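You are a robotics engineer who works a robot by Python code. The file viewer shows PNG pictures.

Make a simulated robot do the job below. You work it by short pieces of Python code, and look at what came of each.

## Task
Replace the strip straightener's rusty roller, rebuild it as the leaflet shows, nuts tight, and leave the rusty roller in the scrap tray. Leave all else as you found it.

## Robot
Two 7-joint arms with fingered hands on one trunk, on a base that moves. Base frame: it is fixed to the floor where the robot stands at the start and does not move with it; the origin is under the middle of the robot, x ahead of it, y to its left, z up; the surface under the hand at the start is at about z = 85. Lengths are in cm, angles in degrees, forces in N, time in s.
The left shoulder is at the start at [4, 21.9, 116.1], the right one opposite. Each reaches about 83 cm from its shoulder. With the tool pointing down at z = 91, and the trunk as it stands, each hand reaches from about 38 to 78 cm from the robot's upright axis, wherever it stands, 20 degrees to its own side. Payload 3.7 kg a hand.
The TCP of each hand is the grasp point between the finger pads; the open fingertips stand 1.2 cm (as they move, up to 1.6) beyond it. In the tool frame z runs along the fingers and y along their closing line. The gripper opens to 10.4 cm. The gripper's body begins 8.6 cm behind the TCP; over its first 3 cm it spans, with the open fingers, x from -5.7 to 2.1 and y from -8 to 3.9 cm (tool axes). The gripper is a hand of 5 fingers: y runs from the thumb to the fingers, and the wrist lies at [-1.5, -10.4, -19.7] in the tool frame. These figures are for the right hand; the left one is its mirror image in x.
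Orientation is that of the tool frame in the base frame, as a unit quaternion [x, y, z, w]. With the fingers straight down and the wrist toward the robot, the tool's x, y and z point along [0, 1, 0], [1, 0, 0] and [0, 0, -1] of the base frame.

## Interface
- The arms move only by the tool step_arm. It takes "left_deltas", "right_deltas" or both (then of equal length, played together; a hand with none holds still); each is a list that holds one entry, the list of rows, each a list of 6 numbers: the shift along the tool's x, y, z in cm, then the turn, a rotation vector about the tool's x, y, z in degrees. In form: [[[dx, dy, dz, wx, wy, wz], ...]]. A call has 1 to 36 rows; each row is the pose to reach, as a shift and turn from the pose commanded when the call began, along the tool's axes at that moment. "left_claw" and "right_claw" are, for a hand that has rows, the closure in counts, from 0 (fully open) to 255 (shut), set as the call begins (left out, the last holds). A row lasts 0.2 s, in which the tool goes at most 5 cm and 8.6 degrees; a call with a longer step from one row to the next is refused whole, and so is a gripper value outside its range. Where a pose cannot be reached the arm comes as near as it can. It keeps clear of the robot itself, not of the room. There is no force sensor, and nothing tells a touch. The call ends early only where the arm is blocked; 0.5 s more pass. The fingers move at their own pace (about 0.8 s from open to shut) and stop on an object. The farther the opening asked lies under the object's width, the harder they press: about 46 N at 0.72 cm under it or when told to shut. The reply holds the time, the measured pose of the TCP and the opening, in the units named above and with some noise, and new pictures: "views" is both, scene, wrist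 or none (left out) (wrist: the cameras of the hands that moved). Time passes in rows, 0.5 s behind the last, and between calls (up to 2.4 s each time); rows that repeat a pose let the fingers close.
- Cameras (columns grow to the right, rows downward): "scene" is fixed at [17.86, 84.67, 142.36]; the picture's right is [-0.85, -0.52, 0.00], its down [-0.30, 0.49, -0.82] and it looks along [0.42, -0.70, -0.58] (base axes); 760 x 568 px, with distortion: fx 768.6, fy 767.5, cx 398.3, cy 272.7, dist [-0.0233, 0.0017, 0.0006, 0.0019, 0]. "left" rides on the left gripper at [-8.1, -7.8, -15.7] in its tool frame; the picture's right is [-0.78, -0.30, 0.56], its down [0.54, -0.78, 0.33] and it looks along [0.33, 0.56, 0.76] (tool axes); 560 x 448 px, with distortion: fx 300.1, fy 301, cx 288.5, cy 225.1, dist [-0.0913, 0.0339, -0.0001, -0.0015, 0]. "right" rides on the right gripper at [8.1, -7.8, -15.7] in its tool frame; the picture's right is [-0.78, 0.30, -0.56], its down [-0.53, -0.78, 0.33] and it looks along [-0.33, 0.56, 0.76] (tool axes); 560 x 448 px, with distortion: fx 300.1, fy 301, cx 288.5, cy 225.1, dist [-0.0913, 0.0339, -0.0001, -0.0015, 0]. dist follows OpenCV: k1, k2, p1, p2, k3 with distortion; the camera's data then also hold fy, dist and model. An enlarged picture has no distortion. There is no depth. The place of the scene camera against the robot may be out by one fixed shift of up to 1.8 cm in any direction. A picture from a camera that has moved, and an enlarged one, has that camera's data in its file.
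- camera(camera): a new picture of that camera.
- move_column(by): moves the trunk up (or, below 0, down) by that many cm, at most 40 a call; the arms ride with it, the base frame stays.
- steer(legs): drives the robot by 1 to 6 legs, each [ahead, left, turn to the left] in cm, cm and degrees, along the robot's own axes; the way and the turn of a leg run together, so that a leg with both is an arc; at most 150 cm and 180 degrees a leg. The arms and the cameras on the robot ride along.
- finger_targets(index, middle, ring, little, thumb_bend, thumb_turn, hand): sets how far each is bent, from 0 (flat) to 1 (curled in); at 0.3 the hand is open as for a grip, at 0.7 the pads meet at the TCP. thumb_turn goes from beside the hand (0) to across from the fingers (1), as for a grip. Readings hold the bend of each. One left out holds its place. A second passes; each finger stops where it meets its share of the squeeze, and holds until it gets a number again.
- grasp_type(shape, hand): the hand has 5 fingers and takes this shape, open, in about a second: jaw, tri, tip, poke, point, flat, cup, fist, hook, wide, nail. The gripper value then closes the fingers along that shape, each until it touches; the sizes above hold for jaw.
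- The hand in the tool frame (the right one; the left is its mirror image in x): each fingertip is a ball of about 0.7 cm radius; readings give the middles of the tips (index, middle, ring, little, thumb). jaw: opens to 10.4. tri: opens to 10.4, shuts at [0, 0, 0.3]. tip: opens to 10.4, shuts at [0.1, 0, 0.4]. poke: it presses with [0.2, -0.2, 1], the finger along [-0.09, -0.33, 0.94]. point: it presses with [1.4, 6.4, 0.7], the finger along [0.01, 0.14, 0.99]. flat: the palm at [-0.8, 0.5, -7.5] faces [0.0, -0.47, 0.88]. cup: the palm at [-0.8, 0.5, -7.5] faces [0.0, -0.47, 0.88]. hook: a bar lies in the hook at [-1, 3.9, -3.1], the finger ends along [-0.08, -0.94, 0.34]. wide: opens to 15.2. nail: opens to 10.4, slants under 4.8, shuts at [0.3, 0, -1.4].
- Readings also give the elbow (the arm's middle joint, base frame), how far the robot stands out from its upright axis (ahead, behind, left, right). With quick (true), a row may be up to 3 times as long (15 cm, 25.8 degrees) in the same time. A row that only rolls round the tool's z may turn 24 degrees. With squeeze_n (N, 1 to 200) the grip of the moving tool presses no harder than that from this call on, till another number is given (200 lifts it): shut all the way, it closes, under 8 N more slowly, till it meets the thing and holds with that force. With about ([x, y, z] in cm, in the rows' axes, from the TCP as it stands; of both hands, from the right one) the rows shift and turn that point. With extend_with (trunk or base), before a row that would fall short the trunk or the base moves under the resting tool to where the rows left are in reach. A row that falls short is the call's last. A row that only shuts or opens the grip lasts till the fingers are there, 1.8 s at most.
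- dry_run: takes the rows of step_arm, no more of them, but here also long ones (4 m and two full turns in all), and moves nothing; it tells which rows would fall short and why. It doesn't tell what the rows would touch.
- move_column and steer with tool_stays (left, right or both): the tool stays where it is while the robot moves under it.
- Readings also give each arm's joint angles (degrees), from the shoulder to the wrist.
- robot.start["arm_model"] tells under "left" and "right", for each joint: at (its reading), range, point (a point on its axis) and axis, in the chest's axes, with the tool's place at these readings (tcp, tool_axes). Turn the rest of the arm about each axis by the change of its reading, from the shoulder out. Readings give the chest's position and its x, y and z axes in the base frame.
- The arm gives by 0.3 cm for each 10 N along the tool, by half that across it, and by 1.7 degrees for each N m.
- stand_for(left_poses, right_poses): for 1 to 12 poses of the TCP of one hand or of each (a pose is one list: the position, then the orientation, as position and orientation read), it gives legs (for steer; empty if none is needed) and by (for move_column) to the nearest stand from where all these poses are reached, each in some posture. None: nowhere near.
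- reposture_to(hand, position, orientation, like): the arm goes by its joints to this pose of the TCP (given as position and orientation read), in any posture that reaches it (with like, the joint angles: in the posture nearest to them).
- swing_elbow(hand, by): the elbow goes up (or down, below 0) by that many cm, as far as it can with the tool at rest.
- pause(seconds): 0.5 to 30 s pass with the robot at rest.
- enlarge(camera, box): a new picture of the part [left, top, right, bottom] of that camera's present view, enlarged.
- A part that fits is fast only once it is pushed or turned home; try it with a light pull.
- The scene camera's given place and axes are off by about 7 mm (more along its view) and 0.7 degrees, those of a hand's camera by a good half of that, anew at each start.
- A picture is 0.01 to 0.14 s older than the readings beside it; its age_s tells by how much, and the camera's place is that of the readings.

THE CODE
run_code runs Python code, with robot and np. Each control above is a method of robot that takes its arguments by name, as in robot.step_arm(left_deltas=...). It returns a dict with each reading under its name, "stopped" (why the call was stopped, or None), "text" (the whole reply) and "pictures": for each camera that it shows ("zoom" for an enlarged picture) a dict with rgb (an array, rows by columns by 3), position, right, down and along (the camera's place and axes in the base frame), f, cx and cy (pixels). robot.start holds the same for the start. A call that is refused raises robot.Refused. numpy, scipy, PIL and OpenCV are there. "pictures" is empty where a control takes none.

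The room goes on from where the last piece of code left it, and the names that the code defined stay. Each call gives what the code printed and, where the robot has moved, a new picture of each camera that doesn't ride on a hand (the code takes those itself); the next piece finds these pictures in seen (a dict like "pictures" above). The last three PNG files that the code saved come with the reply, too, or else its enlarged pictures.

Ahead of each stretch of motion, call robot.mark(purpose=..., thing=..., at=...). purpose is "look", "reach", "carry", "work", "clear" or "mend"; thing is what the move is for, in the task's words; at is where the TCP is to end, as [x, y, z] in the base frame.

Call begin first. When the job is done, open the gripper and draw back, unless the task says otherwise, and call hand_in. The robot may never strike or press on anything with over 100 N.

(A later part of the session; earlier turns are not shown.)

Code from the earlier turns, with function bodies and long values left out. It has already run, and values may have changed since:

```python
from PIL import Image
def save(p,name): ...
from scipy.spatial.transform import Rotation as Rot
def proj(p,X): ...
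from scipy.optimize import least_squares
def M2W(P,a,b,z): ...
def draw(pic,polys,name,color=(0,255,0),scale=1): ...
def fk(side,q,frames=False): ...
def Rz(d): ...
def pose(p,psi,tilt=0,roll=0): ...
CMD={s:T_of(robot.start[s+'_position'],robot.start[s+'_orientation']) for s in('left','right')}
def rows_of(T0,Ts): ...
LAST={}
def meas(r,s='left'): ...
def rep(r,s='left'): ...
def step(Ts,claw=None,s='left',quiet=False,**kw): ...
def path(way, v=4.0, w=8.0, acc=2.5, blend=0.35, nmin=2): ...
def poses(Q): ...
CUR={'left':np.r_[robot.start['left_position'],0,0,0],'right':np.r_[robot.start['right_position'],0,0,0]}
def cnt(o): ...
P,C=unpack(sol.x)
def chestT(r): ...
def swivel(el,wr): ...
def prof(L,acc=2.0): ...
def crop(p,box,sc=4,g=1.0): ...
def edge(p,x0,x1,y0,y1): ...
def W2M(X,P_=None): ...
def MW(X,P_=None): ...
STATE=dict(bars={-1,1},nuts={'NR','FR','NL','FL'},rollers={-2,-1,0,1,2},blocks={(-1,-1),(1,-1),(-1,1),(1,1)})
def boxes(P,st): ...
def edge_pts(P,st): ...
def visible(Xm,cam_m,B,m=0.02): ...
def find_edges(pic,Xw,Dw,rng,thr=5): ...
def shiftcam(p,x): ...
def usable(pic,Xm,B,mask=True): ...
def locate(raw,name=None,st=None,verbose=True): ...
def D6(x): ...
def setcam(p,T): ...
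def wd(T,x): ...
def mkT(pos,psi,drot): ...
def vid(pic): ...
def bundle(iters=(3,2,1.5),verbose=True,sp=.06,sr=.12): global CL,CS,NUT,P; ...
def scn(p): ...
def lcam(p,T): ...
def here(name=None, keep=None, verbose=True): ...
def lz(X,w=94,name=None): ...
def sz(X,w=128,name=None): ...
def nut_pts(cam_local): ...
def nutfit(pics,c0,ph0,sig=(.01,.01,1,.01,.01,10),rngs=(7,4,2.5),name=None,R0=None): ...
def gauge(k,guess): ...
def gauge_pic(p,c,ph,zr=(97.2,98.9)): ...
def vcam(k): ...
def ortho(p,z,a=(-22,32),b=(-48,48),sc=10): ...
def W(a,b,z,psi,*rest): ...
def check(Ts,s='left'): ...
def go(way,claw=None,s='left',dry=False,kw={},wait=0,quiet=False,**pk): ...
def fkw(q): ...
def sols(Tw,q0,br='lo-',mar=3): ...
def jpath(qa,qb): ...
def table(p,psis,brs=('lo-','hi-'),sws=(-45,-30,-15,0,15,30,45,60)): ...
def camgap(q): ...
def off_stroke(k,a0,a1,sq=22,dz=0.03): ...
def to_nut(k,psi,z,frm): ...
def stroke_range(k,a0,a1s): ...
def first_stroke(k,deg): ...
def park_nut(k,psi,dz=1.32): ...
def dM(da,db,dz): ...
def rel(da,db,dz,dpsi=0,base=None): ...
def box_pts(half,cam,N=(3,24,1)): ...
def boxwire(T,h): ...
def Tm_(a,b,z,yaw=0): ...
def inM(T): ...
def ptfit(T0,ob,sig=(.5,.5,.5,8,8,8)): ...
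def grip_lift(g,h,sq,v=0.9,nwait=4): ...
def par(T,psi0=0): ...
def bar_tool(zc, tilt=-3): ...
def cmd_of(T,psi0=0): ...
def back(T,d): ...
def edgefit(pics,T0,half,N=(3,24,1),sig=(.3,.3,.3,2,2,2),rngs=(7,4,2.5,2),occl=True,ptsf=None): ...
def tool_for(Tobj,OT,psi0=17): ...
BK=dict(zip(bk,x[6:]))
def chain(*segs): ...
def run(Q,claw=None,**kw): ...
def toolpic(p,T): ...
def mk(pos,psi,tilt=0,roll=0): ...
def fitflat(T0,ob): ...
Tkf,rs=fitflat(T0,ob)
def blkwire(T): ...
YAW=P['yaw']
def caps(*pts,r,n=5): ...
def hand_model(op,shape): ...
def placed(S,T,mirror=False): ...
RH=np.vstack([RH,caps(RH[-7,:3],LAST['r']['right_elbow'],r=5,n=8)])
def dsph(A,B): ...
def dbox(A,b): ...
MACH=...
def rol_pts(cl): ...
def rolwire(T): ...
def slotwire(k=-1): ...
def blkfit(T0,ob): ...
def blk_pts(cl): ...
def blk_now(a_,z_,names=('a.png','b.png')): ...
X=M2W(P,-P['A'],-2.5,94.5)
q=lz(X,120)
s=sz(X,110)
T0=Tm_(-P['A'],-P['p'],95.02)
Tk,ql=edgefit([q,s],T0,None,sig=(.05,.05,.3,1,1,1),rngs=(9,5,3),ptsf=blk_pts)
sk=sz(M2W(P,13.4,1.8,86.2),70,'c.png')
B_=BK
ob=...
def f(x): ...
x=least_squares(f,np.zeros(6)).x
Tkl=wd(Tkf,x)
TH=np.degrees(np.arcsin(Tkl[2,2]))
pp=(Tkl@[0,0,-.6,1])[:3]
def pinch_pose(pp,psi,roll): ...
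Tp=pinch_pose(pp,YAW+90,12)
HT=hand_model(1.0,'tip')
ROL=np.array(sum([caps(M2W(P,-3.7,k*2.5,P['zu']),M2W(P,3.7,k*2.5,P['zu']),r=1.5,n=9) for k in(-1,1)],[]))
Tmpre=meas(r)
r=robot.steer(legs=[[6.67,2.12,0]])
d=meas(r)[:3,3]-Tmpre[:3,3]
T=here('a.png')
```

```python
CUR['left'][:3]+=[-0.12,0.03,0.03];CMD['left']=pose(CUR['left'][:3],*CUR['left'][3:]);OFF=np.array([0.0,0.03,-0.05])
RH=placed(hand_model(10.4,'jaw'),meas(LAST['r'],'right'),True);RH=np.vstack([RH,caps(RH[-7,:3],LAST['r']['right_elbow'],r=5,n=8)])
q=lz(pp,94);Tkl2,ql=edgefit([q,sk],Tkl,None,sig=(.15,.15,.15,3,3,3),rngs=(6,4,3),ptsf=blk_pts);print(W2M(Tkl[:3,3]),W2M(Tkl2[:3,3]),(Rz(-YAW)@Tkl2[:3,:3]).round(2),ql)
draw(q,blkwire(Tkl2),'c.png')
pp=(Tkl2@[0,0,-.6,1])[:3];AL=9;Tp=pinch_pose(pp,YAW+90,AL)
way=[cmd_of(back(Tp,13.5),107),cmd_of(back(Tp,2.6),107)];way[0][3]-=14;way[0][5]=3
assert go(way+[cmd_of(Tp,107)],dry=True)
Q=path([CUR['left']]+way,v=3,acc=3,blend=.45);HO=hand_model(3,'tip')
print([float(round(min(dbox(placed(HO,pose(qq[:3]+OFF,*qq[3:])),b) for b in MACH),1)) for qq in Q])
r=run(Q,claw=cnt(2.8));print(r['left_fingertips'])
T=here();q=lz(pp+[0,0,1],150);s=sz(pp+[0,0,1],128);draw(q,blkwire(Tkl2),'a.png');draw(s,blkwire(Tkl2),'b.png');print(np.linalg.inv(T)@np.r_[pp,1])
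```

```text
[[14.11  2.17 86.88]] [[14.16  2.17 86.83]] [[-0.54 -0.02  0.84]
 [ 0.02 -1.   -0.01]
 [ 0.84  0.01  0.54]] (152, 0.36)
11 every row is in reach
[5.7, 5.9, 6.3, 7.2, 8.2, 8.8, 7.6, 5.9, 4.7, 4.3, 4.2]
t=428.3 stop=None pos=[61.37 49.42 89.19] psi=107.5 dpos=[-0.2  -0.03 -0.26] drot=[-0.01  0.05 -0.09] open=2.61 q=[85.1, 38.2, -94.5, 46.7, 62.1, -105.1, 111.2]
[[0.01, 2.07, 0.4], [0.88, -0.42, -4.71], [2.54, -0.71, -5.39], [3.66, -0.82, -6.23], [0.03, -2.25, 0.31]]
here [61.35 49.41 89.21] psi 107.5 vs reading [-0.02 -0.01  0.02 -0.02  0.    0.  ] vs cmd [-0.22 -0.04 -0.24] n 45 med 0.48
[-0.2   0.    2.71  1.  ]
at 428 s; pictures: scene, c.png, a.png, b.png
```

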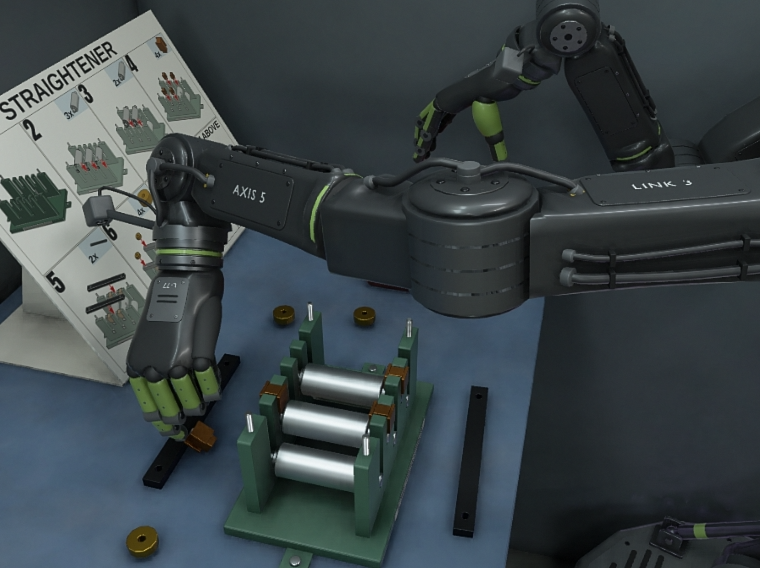

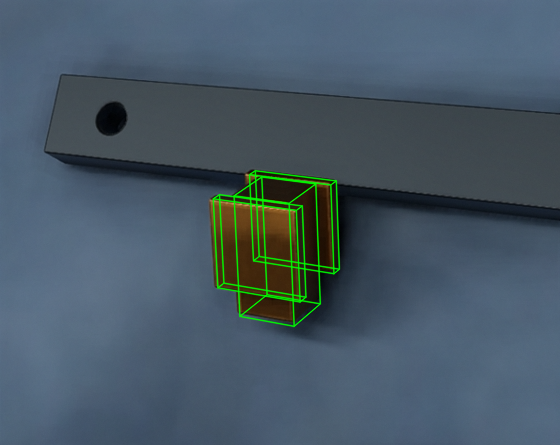

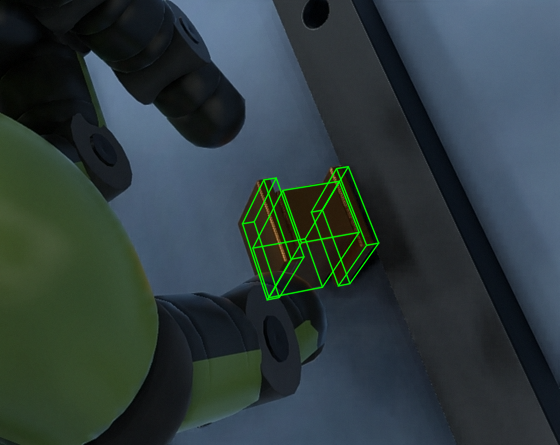

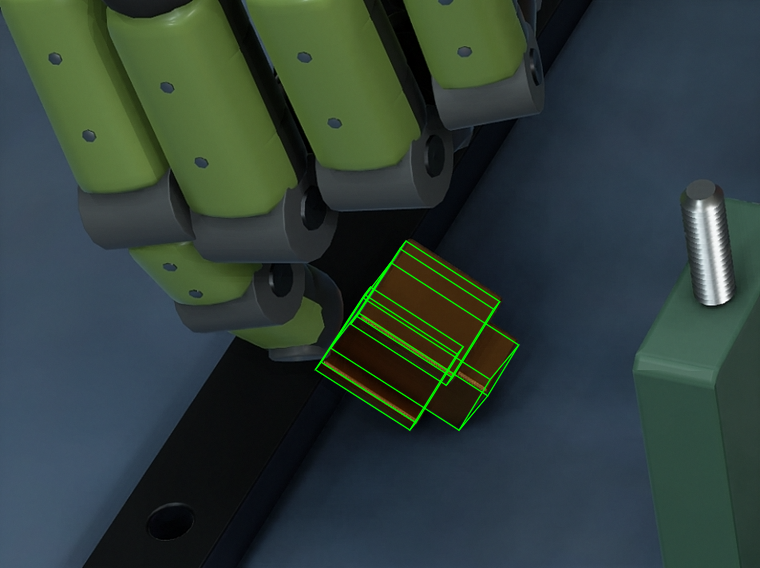

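```python
pp=(Tkl@[0,-.02,-.6,1])[:3];Tp=pinch_pose(pp,YAW+90,AL);err=T[:3,3]-CMD['left'][:3,3];g=par(Tp,107);g[:3]=np.array(g[:3])-err*.85
r=go([g],v=0.9,acc=2)
T=here();q=lz(pp,110);draw(q,blkwire(Tkl),'c.png');pt=(np.linalg.inv(T)@np.r_[pp,1])[:3];print(pt)
assert np.abs(pt-[0,0,.33]).max()<.2
r=step([CMD['left']],claw=cnt(0.35),squeeze_n=10);print(r['left_fingertips'])
T=here();q=lz(pp,110);s=sz(pp,100);draw(q,blkwire(Tkl),'a.png');draw(s,blkwire(Tkl),'b.png')
```

```text
t=429.5 stop=None pos=[61.23 49.46 86.92] psi=107.4 dpos=[-0.09  0.07 -0.16] drot=[ 0.07  0.18 -0.21] open=2.61 q=[82.5, 37.9, -94.1, 46.4, 61.7, -103.1, 112.3]
here [61.2  49.38 86.96] psi 107.4 vs reading [-0.03 -0.08  0.04  0.    0.    0.02] vs cmd [-0.12 -0.01 -0.13] n 33 med 0.45
[ 0.06 -0.    0.42]
t=431.0 stop=None pos=[61.23 49.47 86.93] psi=107.4 dpos=[-0.09  0.08 -0.15] drot=[ 0.07  0.18 -0.21] open=0.96 q=[82.5, 38.0, -94.1, 46.4, 61.7, -103.1, 112.3]
[[-0.08, 1.02, 0.37], [0.97, -0.25, -5.34], [2.48, -0.72, -6.14], [3.61, -0.59, -6.74], [-0.02, -1.13, 0.2]]
here [61.2  49.39 86.96] psi 107.4 vs reading [-0.03 -0.08  0.03 -0.   -0.    0.02] vs cmd [-0.12 -0.01 -0.12] n 33 med 0.35
at 431 s; pictures: scene, c.png, a.png, b.png
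```

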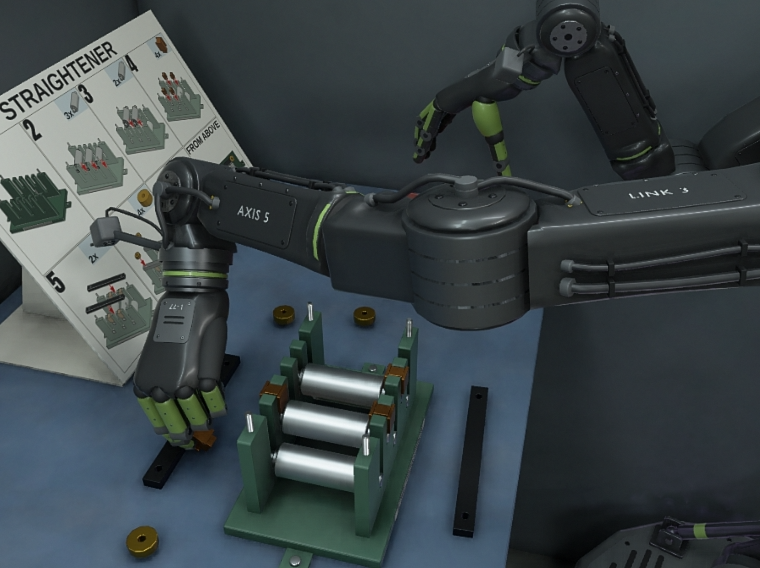

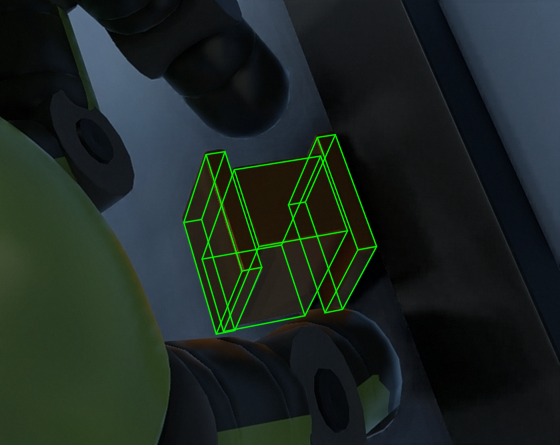

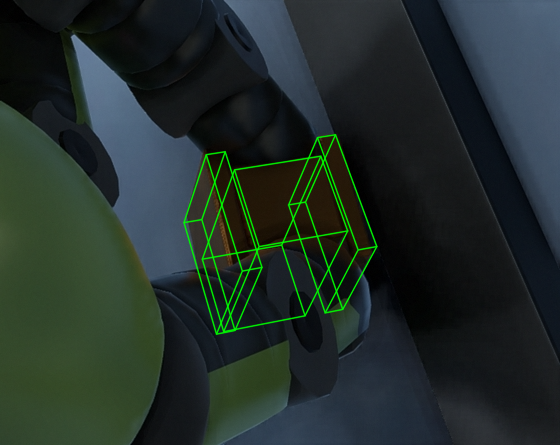

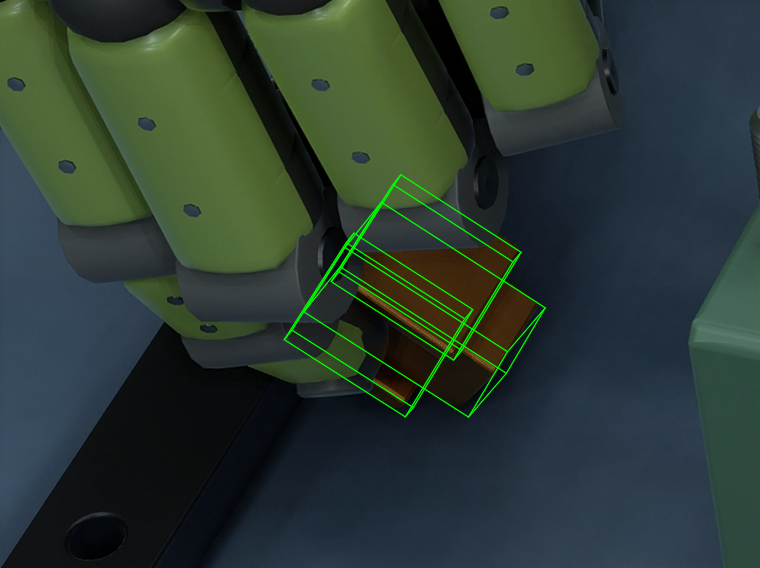

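```python
KT=np.linalg.inv(T)@Tkl
r=go([rel(-0.4,0,2.0)],v=0.7,acc=2);print(r['left_fingertips'])
T=here();X=(T@KT@[0,0,-1,1])[:3];q=lz(X,94);s=sz(X,70)
def gam(p,g=.6):
    p=dict(p);p['rgb']=(255*(p['rgb']/255.)**g).astype(np.uint8);p.pop('_g',None);return p
save(gam(q),'a.png');save(gam(s),'b.png')
Tk,ql=edgefit([q,s],T@KT,None,sig=(.15,.15,.15,5,5,5),rngs=(14,9,5,3),ptsf=blk_pts);print(W2M(Tk[:3,3]),(Rz(-YAW)@Tk[:3,:3]).round(2),ql)
Image.fromarray(np.hstack([draw(gam(q),blkwire(Tk),'c.png'),draw(gam(s),blkwire(Tk),'c.png')[60:505]])).save('c.png')
```

```text
t=432.3 stop=None pos=[60.78 49.32 88.98] psi=107.4 dpos=[-0.16  0.05 -0.1 ] drot=[ 0.07  0.18 -0.21] open=0.93 q=[85.6, 39.7, -96.3, 50.0, 63.7, -105.1, 113.2]
[[-0.08, 1.02, 0.37], [0.94, -0.13, -5.76], [2.4, -0.51, -6.61], [3.68, -0.6, -6.99], [-0.04, -1.21, 0.24]]
here [60.79 49.26 89.  ] psi 107.4 vs reading [ 0.01 -0.06  0.02 -0.01  0.    0.02] vs cmd [-0.15 -0.01 -0.08] n 39 med 0.59
[[13.72  2.09 89.05]] [[-0.56 -0.05  0.82]
 [ 0.01 -1.   -0.05]
 [ 0.83 -0.02  0.56]] (65, 0.35)
at 432 s; pictures: scene, a.png, b.png, c.png
```

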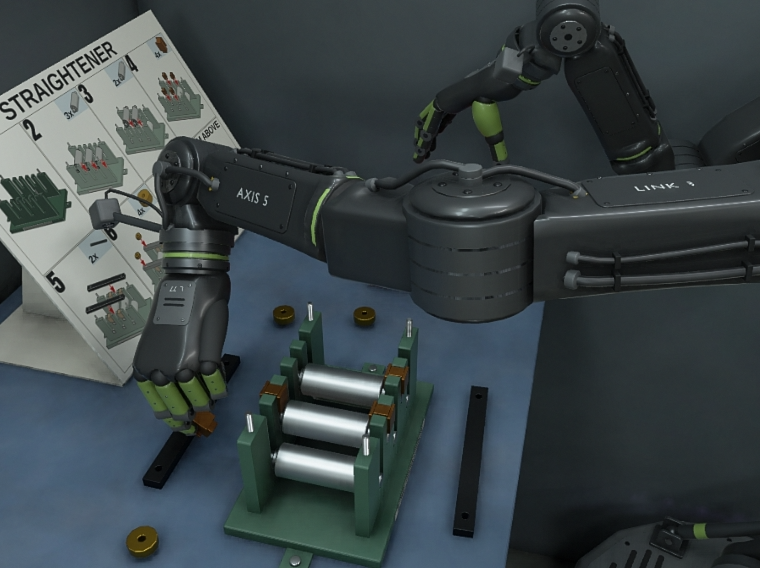

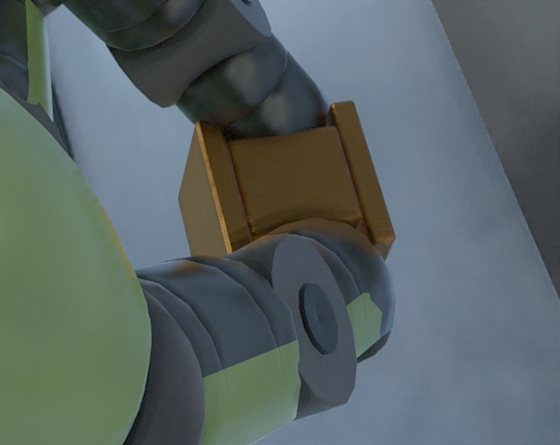

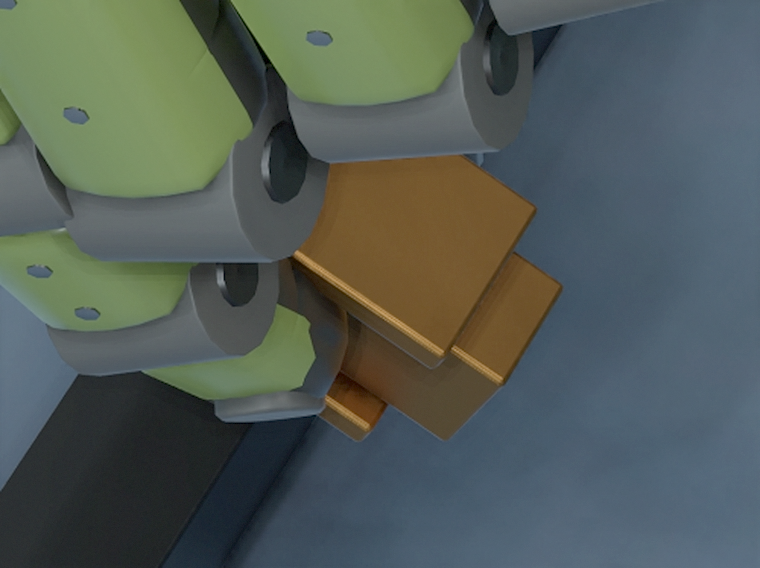

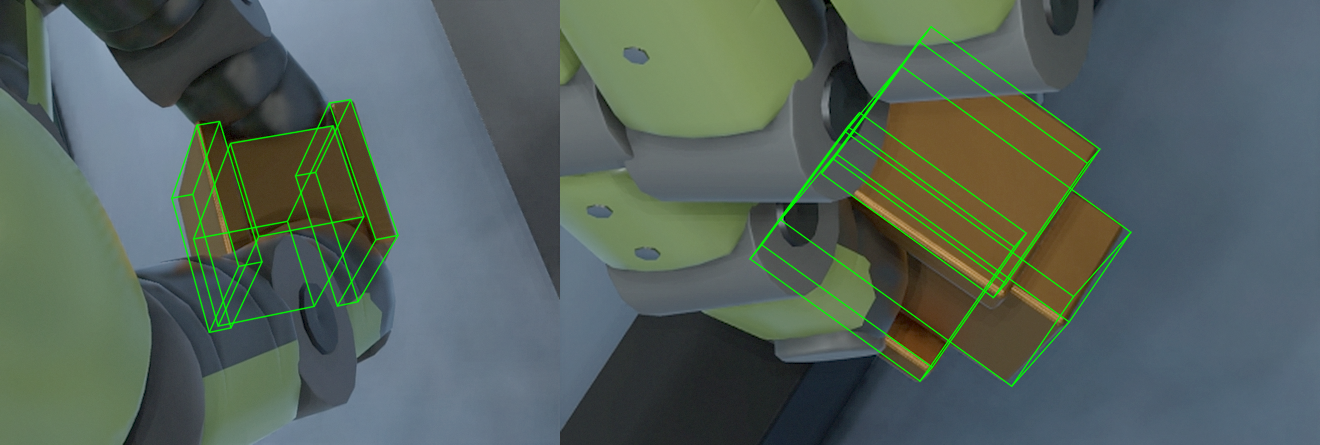

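```python
BK['H']=2.44
ob=[(s,(537,209),'fo,fw,-fh'),(s,(445,358),'fo,-fw,-fh'),(s,(563,287),'wa,wb,-H'),(s,(503,384),'wa,-wb,-H'),(s,(445,440),'-wa,-wb,-H'),(s,(371,430),'-fi,-fw,-fh'),(s,(359,441),'-fo,-fw,-fh'),
(q,(198,121),'fo,-fw,0'),(q,(228,139),'wa,-wb,0'),(q,(336,126),'-wa,-wb,0'),(q,(330,103),'-fi,-fw,0'),(q,(353,101),'-fo,-fw,0'),(q,(396,238),'-fo,fw,0'),(q,(179,199),'fo,-fw,-fh')]
Tk,rs=blkfit(Tk,ob);print(W2M(Tk[:3,3]),(Rz(-YAW)@Tk[:3,:3]).round(3),rs.round(1).tolist());KT=np.linalg.inv(T)@Tk
ft=np.array(LAST['r']['left_fingertips']);print('tips in block',((ft[[0,4]]-KT[:3,3])@KT[:3,:3]))
hov=tool_for(Tm_(P['A'],-P['p'],94.97+2.44+0.9,180),KT,107);fin=tool_for(Tm_(P['A'],-P['p'],96.5,180),KT,107);print(hov)
up=rel(-1.5,-0.8,11.5);up[5]=-12;top=list(hov);top[2]=100.6
Q=path([CUR['left'],up,top,hov],v=2.4,w=6,acc=4,blend=.4)
KB=np.array([[*(KT@[0,0,z_,1])[:3],.95] for z_ in(-.6,-1.2,-1.8)])
for qq in list(Q)+[np.array(fin)]:
    Tq=pose(qq[:3]+OFF,*qq[3:]);A=placed(HT,Tq);A2=A[np.linalg.norm(HT[:,:3],axis=1)>3.2]
    print(round(min(dbox(A2,b) for b in MACH),1),round(min(dbox(placed(KB,Tq),b) for b in MACH),1),round(dsph(A,RH),1),end=' | ')
assert check(poses(np.vstack([Q,fin])))[0]
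```

```text
[[13.72  2.13 89.06]] [[-0.59 -0.05  0.8 ]
 [ 0.07 -1.   -0.01]
 [ 0.8   0.05  0.59]] [[0.7, 1.8], [0.2, -3.6], [2.3, 2.8], [1.5, 1.5], [1.7, 0.8], [-0.0, -3.4], [-0.2, -2.6], [-0.2, -0.7], [2.2, 0.0], [-1.2, -1.0], [2.4, -0.3], [1.3, -1.2], [-1.1, -3.5], [0.5, -1.5]]
tips in block [[-0.03 -1.1  -0.59]
 [-0.07  1.13 -0.51]]
[np.float64(53.98264807801778), np.float64(42.203273150457605), np.float64(97.9863838221339), np.float64(112.13990776460186), np.float64(0.7326617745747914), np.float64(-44.29336346958718)]
3.5 4.8 24.2 | 3.3 5.1 23.5 | 3.1 5.6 22.4 | 3.5 5.4 20.9 | 4.8 5.2 19.5 | 6.0 5.1 17.9 | 6.7 5.1 15.8 | 6.5 4.7 13.6 | 6.2 4.0 11.3 | 5.8 3.4 9.2 | 5.4 3.1 7.4 | 5.1 3.0 6.3 | 3.9 1.6 6.2 | 3.2 0.8 6.4 | 3.0 0.5 6.5 | 1.2 -1.0 7.0 | Traceback (most recent call last):
  File "code102", line 14, in <module>
    assert check(poses(np.vstack([Q,fin])))[0]
           ~~~~~~~~~~~~~~~~~~~~~~~~~~~~~~~~^^^
AssertionError
at 432 s; pictures: scene
```

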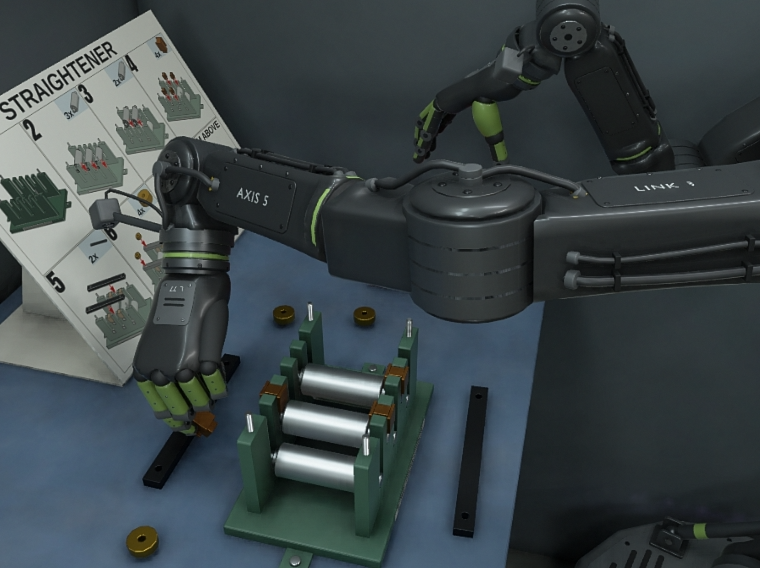

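```python
print(robot.dry_run(left_deltas=[rows_of(CMD['left'],poses(np.vstack([Q,fin])))])['text'])
qn=np.array(LAST['r']['left_joint angles']);CH=chestT(LAST['r']);T_,pts,_=fk('left',qn,True);print('swivel now',swivel(pts[3],pts[5]))
for nm,p_ in(('up',up),('top',top),('hov',hov),('fin',fin)):
    for br in('lo-','hi-'):
        S_=sols(pose(p_[:3],*p_[3:]),qn,br,1);print(nm,br,[(round(sw),v.round().astype(int).tolist()) for sw,v in S_[::max(1,len(S_)//4)]])
```

```text
left hand would fall short: row 12, 13, 14, 15, 16 (row 12: joint 6, 7 at its end (1 is at the shoulder); short by 0.6 cm and 2.0 degrees; another posture of the arm reaches the last pose; with extend_with the robot looks for a place from which the rows are in reach)
left fingertips at the last pose, as now bent (base frame): [[53.9, 43.3, 95.9], [49.6, 40.4, 99.7], [48.1, 39.5, 99.1], [47.1, 39.0, 98.6], [54.5, 41.2, 95.9]]
swivel now 7.09149123107972
up lo- [(-155, [79, -22, 66, 83, -99, -76, 54]), (-118, [62, -7, 34, 83, -72, -100, 56]), (1, [94, 54, -89, 83, 57, -112, 132]), (27, [119, 49, -129, 83, 77, -96, 139]), (156, [112, -21, 117, 83, -145, -48, 73])]
up hi- [(24, [-63, 130, 56, 83, 75, -98, 138]), (30, [-59, 132, 47, 83, 79, -94, 139]), (37, [-54, 135, 39, 83, 84, -89, 140]), (45, [-51, 139, 31, 83, 89, -84, 140]), (53, [-48, 144, 23, 83, 95, -79, 140])]
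top lo- [(-121, [34, -20, 21, 122, -64, -88, 73]), (-109, [31, -10, 13, 122, -59, -98, 78]), (-97, [29, 0, 6, 122, -52, -107, 84]), (20, [121, 56, -132, 122, 55, -104, -171]), (28, [129, 50, -143, 122, 59, -97, -167])]
top hi- [(20, [-59, 124, 48, 122, 55, -104, -171]), (25, [-53, 128, 40, 122, 58, -100, -168]), (32, [-48, 132, 33, 122, 61, -95, -165]), (38, [-44, 137, 26, 122, 64, -89, -162]), (46, [-41, 143, 20, 122, 67, -83, -159])]
hov lo- [(-121, [30, -20, 21, 121, -63, -86, 76]), (-105, [26, -7, 11, 121, -55, -98, 84]), (-88, [25, 7, 2, 121, -46, -110, 93]), (22, [117, 55, -133, 121, 52, -102, -168])]
hov hi- [(22, [-63, 125, 47, 121, 52, -102, -168]), (27, [-57, 129, 39, 121, 55, -98, -165]), (33, [-52, 133, 32, 121, 59, -93, -161]), (40, [-48, 139, 25, 121, 62, -87, -158]), (48, [-45, 145, 19, 121, 65, -81, -155])]
fin lo- [(-115, [28, -21, 22, 121, -62, -82, 78]), (-102, [25, -12, 14, 121, -57, -92, 83]), (-90, [23, -1, 7, 121, -51, -101, 90]), (-78, [22, 9, 1, 121, -44, -109, 98]), (38, [123, 48, -145, 121, 55, -95, -161])]
fin hi- [(38, [-57, 132, 35, 121, 55, -95, -161]), (41, [-55, 134, 31, 121, 57, -92, -159]), (45, [-53, 137, 28, 121, 59, -89, -157]), (49, [-51, 139, 25, 121, 60, -87, -156]), (53, [-50, 142, 21, 121, 62, -84, -154]), (57, [-48, 146, 18, 121, 63, -80, -152])]
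at 432 s; pictures: scene
```

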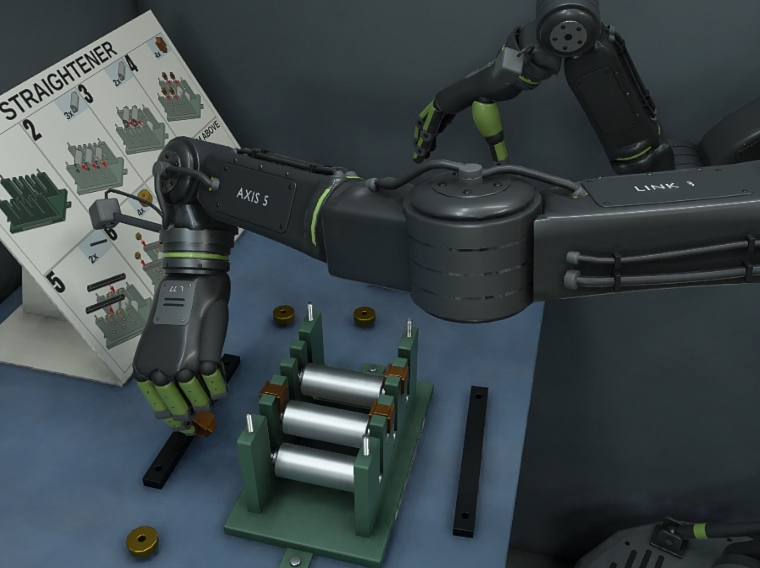

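```python
for back_ in(4,7,10,13):
    for left_ in(0,):
        sh=np.r_[dM(back_,-left_,0),0,0,0];Q2=path([CUR['left'],np.array(up)+sh*.6,np.array(top)+sh,np.array(hov)+sh],v=2.4,w=6,acc=4,blend=.4)
        print(back_,left_,check(poses(np.vstack([Q2,np.array(fin)+sh])))[1][:110])
        S_=sols(pose((np.array(fin)+sh)[:3],*fin[3:]),qn,'lo-',1);print('   ',[(round(sw),int(v[3]),int(v[5]),int(v[6])) for sw,v in S_ if -60<sw<60][::2])
```

```text
4 0 every row is in reach
    [(25, 111, -95, -169), (31, 111, -91, -166)]
7 0 every row is in reach
    [(-57, 104, -111, 117), (-50, 104, -113, 123), (-11, 104, -113, 158), (-6, 104, -111, 162), (-2, 104, -109, 165), (3, 104, -107, 169), (40, 104, -87, -169)]
10 0 every row is in reach
    [(-56, 97, -110, 124), (-49, 97, -111, 129), (-42, 97, -111, 135), (-36, 97, -111, 140), (-29, 97, -111, 145), (-23, 97, -110, 150), (-18, 97, -109, 155), (-12, 97, -107, 159), (-7, 97, -105, 162), (-2, 97, -103, 166), (3, 97, -101, 169)]
13 0 every row is in reach
    [(-59, 88, -105, 123), (-51, 88, -106, 128), (-44, 88, -107, 133), (-37, 88, -107, 138), (-30, 88, -106, 143), (-24, 88, -106, 148), (-18, 88, -104, 152), (-12, 88, -103, 156), (-7, 88, -101, 160), (-1, 88, -99, 163), (4, 88, -97, 167), (7, 88, -96, 168), (10, 88, -94, 170)]
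at 432 s; pictures: scene
```

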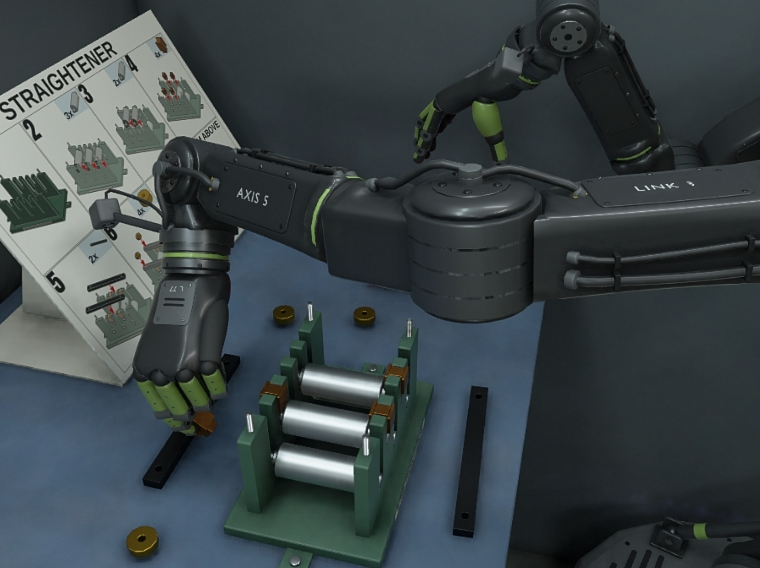

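```python
sh=np.r_[dM(7.1,0,0),0,0,0];top=np.array(hov);top[2]=100.8
mid=np.array(rel(-0.8,-1.5,11.8));mid[5]=-14
Q=path([CUR['left'],mid,top+sh],v=2.4,w=6,acc=4,blend=.45)
print([float(round(min(dbox(placed(HT,pose(qq[:3]+OFF,*qq[3:])),b) for b in MACH),1)) for qq in Q],[float(round(min(dbox(placed(HT,pose(top[:3]+dM(d_,0,0),*top[3:])),b) for b in MACH),1)) for d_ in(7,5,3,1,0)])
r=run(Q);print(r['left_fingertips']);assert .6<r['left_opening']<1.2
Tmpre=meas(r)
r=robot.steer(legs=[[-6.85,-2.12,0]]);LAST['r']=r;print(r['robot x, y, heading'],r['stopped'])
def resync(r):
    # set the tracked command from the dry run's fingertips of a zero row
    t=robot.dry_run(left_deltas=[[[0,0,0,0,0,0]]]);F=np.array([v for k,v in t.items() if 'fingertips' in k][0])
    F0=(CMD['left'][:3,:3]@np.array(r['left_fingertips']).T).T+CMD['left'][:3,3];d=(F-F0).mean(0)
    CUR['left'][:3]+=d;CMD['left']=pose(CUR['left'][:3],*CUR['left'][3:]);print('resync',d)
resync(r);rep(r);print(r['left_fingertips'])
RH=placed(hand_model(10.4,'jaw'),meas(r,'right'),True);RH=np.vstack([RH,caps(RH[-7,:3],r['right_elbow'],r=5,n=8)])
T=here('c.png');X=(T@KT@[0,0,-1.2,1])[:3];q=lz(X,130);s=sz(X,100);draw(gam(q),blkwire(T@KT),'a.png');draw(gam(s),blkwire(T@KT),'b.png');print(inM(T@KT@D6([0,0,0,0,0,180])))
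```

```text
[3.5, 3.3, 3.2, 3.6, 4.8, 6.2, 7.1, 7.3, 6.9, 6.3, 5.8, 5.4, 5.1, 5.1] [5.1, 5.2, 5.0, 4.4, 4.3]
t=435.3 stop=None pos=[ 60.6   44.46 100.61] psi=111.3 dpos=[-0.15  0.11 -0.19] drot=[-0.24  0.36 -0.37] open=0.93 q=[91.8, 57.7, -94.7, 106.0, 39.6, -109.3, 167.6]
[[-0.08, 1.02, 0.37], [0.94, -0.13, -5.76], [2.4, -0.51, -6.61], [3.68, -0.6, -6.99], [-0.09, -1.24, 0.11]]
[0.31, -0.27, -0.0] None
resync [-6.93 -2.08 -0.05]
t=436.9 stop=None pos=[ 53.84  42.39 100.61] psi=111.3 dpos=[ 0.02  0.12 -0.14] drot=[-0.17  0.   -0.38] open=0.93 q=[91.7, 57.7, -94.8, 106.1, 39.3, -109.3, 167.8]
[[-0.08, 1.02, 0.37], [0.94, -0.13, -5.76], [2.4, -0.51, -6.61], [3.68, -0.6, -6.99], [-0.09, -1.24, 0.11]]
here [ 53.79  42.24 100.65] psi 111.2 vs reading [-0.05 -0.15  0.04 -0.14  0.01 -0.03] vs cmd [-0.03 -0.03 -0.1 ] n 50 med 0.30
[  4.71  -2.42 101.02  -0.29   0.1   -0.41]
at 437 s; pictures: scene, c.png, a.png, b.png
```

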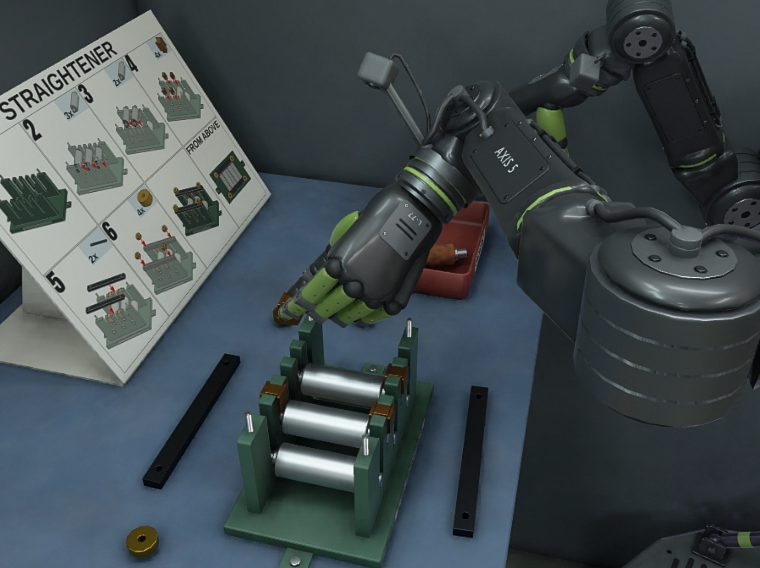

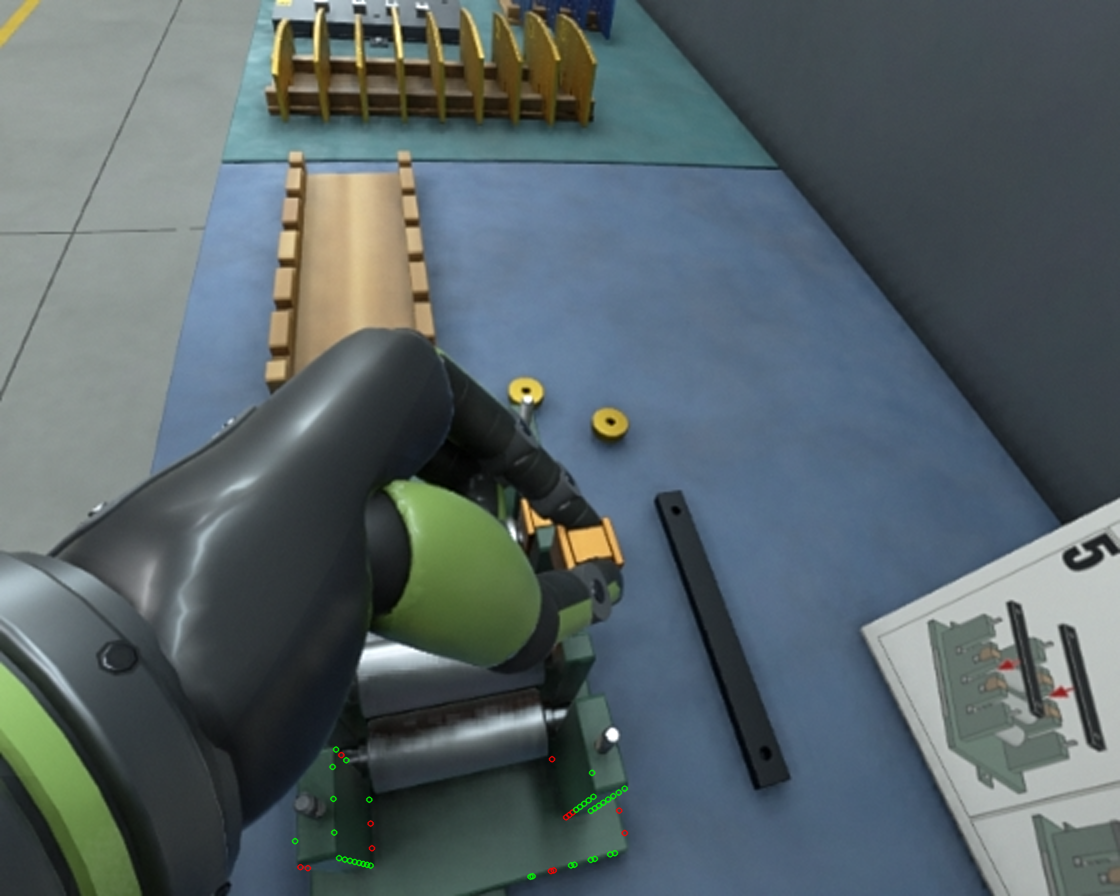

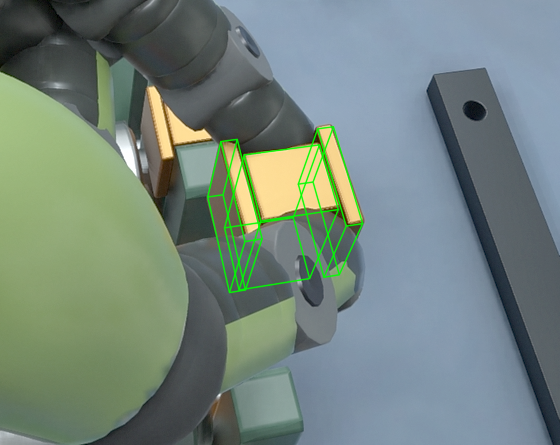

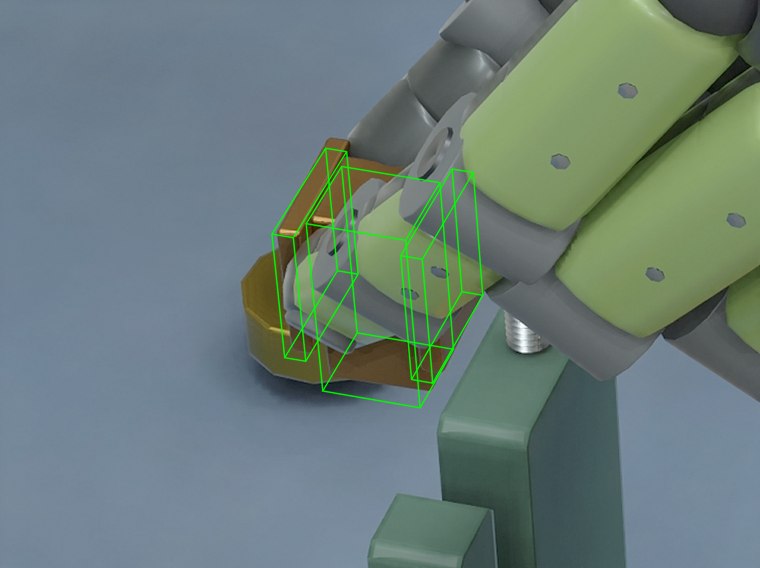

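```python
q=lz(X,94);s=sz(X,64);save(gam(q,.8),'a.png');save(gam(s),'b.png')
```

```text
at 437 s; pictures: a.png, b.png
```

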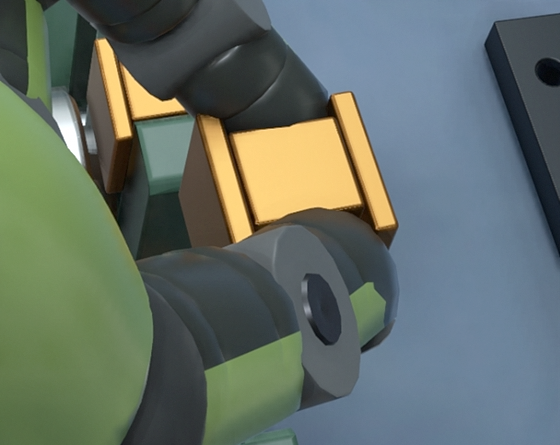

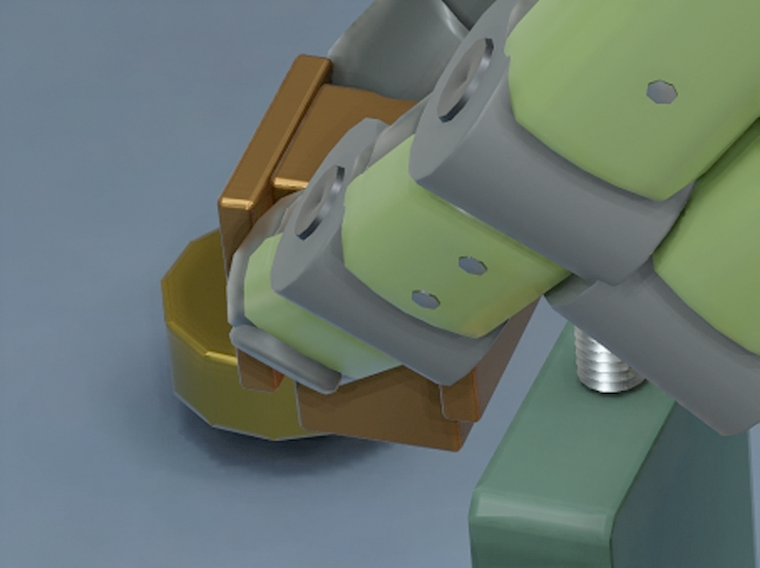

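```python
ob=[(s,(219,201),'fo,fw,0'),(s,(252,204),'fi,fw,0'),(s,(299,54),'fo,-fw,0'),(s,(331,58),'fi,-fw,0'),(s,(241,389),'fo,fw,-fh'),(s,(275,393),'fi,fw,-fh'),(s,(274,181),'wa,wb,0'),(s,(300,427),'wa,wb,-H'),(s,(461,452),'-wa,wb,-H'),(s,(443,418),'-fi,fw,-fh'),(s,(476,423),'-fo,fw,-fh'),
(q,(198,115),'-fo,fw,0'),(q,(229,134),'-wa,wb,0'),(q,(333,117),'wa,wb,0'),(q,(330,95),'fi,fw,0'),(q,(352,92),'fo,fw,0'),(q,(398,229),'fo,-fw,0'),(q,(361,206),'wa,-wb,0'),(q,(255,223),'-wa,-wb,0'),(q,(178,192),'-fo,fw,-fh')]
Tk,rs=blkfit(T@KT@D6([0,0,0,0,0,180]),ob);print(inM(Tk),np.abs(rs).max(),rs.round(0).tolist());KT=np.linalg.inv(T)@Tk
ft=np.array(LAST['r']['left_fingertips']);print('tips in block',((ft[[0,4]]-KT[:3,3])@KT[:3,:3]))
def cmd_for(Tk_now,Tk_goal,frac=1.0):
    # move the command by the world motion that takes the part to its goal
    D=Tk_goal@np.linalg.inv(Tk_now);Tt=D@LAST['T'];Tc=CMD['left'].copy();Tc[:3,:3]=D[:3,:3]@Tc[:3,:3];Tc[:3,3]+=Tt[:3,3]-LAST['T'][:3,3]
    return par(Tc,CUR['left'][3])
g=cmd_for(Tk,Tm_(P['A'],-P['p'],94.97+2.44+0.45));print(g)
gf=rel(0,0,-1.45,base=g);print(check(poses(np.array([g,gf])))[1])
A=placed(HT,pose(gf[:3],*gf[3:]));print(min(dbox(A[np.linalg.norm(HT[:,:3],axis=1)>3.2],b) for b in MACH),dsph(A,ROL))
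```

```text
[  4.67  -2.46 101.13  -2.54   0.76   0.37] 6.1153698784520145 [[-2.0, -3.0], [-2.0, -1.0], [-2.0, 2.0], [-1.0, 2.0], [2.0, -3.0], [1.0, -2.0], [-4.0, -2.0], [3.0, 4.0], [-4.0, 2.0], [-1.0, -1.0], [-0.0, -1.0], [-4.0, -0.0], [-2.0, -1.0], [-1.0, 1.0], [-1.0, 1.0], [-1.0, 1.0], [-3.0, -3.0], [-0.0, 1.0], [-2.0, 0.0], [-2.0, 6.0]]
tips in block [[ 0.1   1.16 -0.65]
 [ 0.05 -1.11 -0.53]]
[np.float64(54.050128239549714), np.float64(42.32754791618302), np.float64(97.48698923542653), np.float64(109.30477129866648), np.float64(-2.7742778342941845), np.float64(-45.19334925638876)]
every row is in reach
1.2151626368312298 1.9301820866121124
at 437 s; pictures: scene
```

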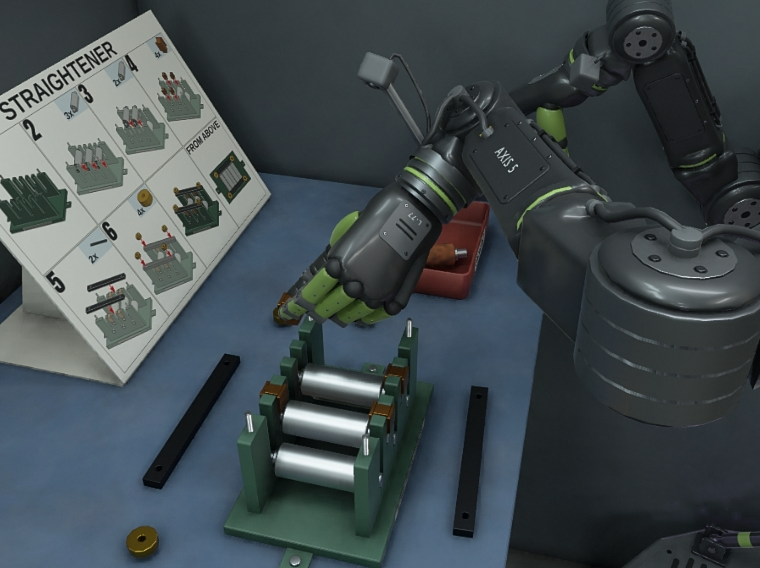

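```python
import inspect
names=['pose','W','rel','dM','path','go','run','step','check','turn','cnt','resync','rep','meas','here','lz','sz','gam','draw','save','proj','tri','onz','scn','vcam','circ','Tm_','inM','D6','par','cmd_of','tool_for','cmd_for','back','ptfit','edgefit','boxwire','bar_tool','blkfit','blkwire','blk_pts','blk_now','slotwire','nutphase','nutfit','gauge_pic','off_stroke','first_stroke','to_nut','park_nut','stroke_range','camgap','sols','ik','hand_model','placed','dsph','dbox']
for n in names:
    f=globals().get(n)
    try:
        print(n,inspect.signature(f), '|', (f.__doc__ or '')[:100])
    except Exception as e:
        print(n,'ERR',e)
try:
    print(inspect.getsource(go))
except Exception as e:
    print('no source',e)
print(CUR, g, inM(Tk))
```

```text
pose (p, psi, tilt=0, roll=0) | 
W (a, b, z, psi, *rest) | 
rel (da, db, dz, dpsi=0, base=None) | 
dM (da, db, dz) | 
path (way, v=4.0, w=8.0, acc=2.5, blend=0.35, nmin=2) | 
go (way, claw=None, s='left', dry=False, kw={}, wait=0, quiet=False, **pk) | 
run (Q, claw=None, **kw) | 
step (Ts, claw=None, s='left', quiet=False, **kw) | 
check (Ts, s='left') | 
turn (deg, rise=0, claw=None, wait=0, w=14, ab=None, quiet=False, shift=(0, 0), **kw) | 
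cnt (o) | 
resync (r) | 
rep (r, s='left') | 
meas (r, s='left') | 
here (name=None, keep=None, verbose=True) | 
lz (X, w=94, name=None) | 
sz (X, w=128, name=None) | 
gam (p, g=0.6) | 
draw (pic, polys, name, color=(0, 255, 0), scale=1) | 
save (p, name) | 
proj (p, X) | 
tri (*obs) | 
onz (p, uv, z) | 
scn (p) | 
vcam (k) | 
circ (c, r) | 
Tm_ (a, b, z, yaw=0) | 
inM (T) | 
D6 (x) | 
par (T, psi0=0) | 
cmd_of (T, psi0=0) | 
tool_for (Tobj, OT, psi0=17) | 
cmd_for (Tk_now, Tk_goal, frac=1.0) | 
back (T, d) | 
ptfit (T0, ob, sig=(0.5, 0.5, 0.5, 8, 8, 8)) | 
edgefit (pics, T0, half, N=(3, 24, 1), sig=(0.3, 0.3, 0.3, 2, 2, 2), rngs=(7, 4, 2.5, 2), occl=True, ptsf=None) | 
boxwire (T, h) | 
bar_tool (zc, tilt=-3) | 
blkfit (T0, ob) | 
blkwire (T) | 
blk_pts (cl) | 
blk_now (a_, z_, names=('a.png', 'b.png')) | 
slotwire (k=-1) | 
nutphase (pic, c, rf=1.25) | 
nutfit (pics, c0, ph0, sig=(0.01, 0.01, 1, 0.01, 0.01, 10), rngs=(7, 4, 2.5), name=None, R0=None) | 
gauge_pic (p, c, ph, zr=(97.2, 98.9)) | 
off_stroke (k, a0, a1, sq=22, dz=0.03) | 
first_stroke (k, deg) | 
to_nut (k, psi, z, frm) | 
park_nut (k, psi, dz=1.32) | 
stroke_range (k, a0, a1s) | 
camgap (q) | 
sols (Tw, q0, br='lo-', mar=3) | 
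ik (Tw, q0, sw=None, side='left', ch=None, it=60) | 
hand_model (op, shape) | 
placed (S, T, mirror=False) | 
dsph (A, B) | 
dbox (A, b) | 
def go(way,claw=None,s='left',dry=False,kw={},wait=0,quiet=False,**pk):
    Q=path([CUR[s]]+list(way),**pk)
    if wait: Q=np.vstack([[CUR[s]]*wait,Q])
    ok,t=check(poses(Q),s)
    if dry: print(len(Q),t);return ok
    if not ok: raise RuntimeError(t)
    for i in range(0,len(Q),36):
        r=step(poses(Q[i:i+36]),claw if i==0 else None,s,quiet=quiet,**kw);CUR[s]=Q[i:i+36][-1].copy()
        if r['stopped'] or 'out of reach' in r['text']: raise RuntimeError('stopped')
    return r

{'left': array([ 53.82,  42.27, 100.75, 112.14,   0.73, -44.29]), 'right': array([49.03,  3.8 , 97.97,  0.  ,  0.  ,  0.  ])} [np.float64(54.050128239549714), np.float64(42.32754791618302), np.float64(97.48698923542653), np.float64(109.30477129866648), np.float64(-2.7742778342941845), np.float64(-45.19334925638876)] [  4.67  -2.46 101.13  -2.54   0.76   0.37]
at 437 s; pictures: none, as the robot has not moved
```

```python
print(P)
robot.mark(purpose='carry',thing='far bearing block',at=[float(g[0]),float(g[1]),float(g[2]-1.45)])
r=go([g],v=1.6,w=3,acc=2.5)
T,Tk=blk_now(4.9,96.5)
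print(r['left_fingertips'],r['left_opening'])
```

```text
{'cx': np.float64(48.78215549233809), 'cy': np.float64(43.131577072709035), 'yaw': np.float64(17.631000451318233), 'zn': np.float64(97.42468842623677), 'A': np.float64(4.896234887430506), 'B': np.float64(7.503207251810462), 'bw': np.float64(0.8821430273842833), 'bl': np.float64(8.96453374854868), 'zbt': np.float64(96.01681495416739), 'zbb': np.float64(95.07970603394864), 'pt': np.float64(0.591357274992621), 'pl': np.float64(8.977632029782594), 'zb': np.float64(86.16567400478803), 'p': np.float64(2.494746297788736), 'zu': np.float64(91.96008479543126), 'zl': np.float64(89.11341081244151), 'pin': np.float64(5.561407017300626), 'fw': np.float64(0.8671553274305657), 'fo': np.float64(0.9107236026158708), 'zf': np.float64(93.16210108341355), 'ba': np.float64(6.964652621321922), 'bb': np.float64(10.89054367459826), 'zt': np.float64(85.04975327921848), 'sw': np.float64(0.6254048345122992), 'zp': np.float64(95.08026475343071), 'rr': np.float64(1.5), 'rl': np.float64(3.7)}
t=438.2 stop=None pos=[54.08 42.39 97.58] psi=111.0 dpos=[0.03 0.06 0.09] drot=[-0.32 -0.03 -0.26] open=0.87 q=[87.6, 56.5, -96.7, 105.2, 34.8, -107.9, 170.3]
here [54.13 42.37 97.58] psi 111.0 vs reading [ 0.05 -0.02  0.   -0.09 -0.02 -0.05] vs cmd [0.08 0.04 0.1 ] n 36 med 0.21
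by hand [ 5.03 -2.46 98.06 -0.12 -0.05  0.1 ] fit [ 5.01 -2.48 98.04 -0.8   0.74 -0.64] (69, 0.52) foot [[ 4.98 -2.52 95.6 ]]
[[-0.08, 1.02, 0.37], [0.94, -0.13, -5.76], [2.4, -0.51, -6.61], [3.68, -0.6, -6.99], [0.07, -1.19, 0.24]] 0.87
at 438 s; pictures: scene, a.png, b.png
```

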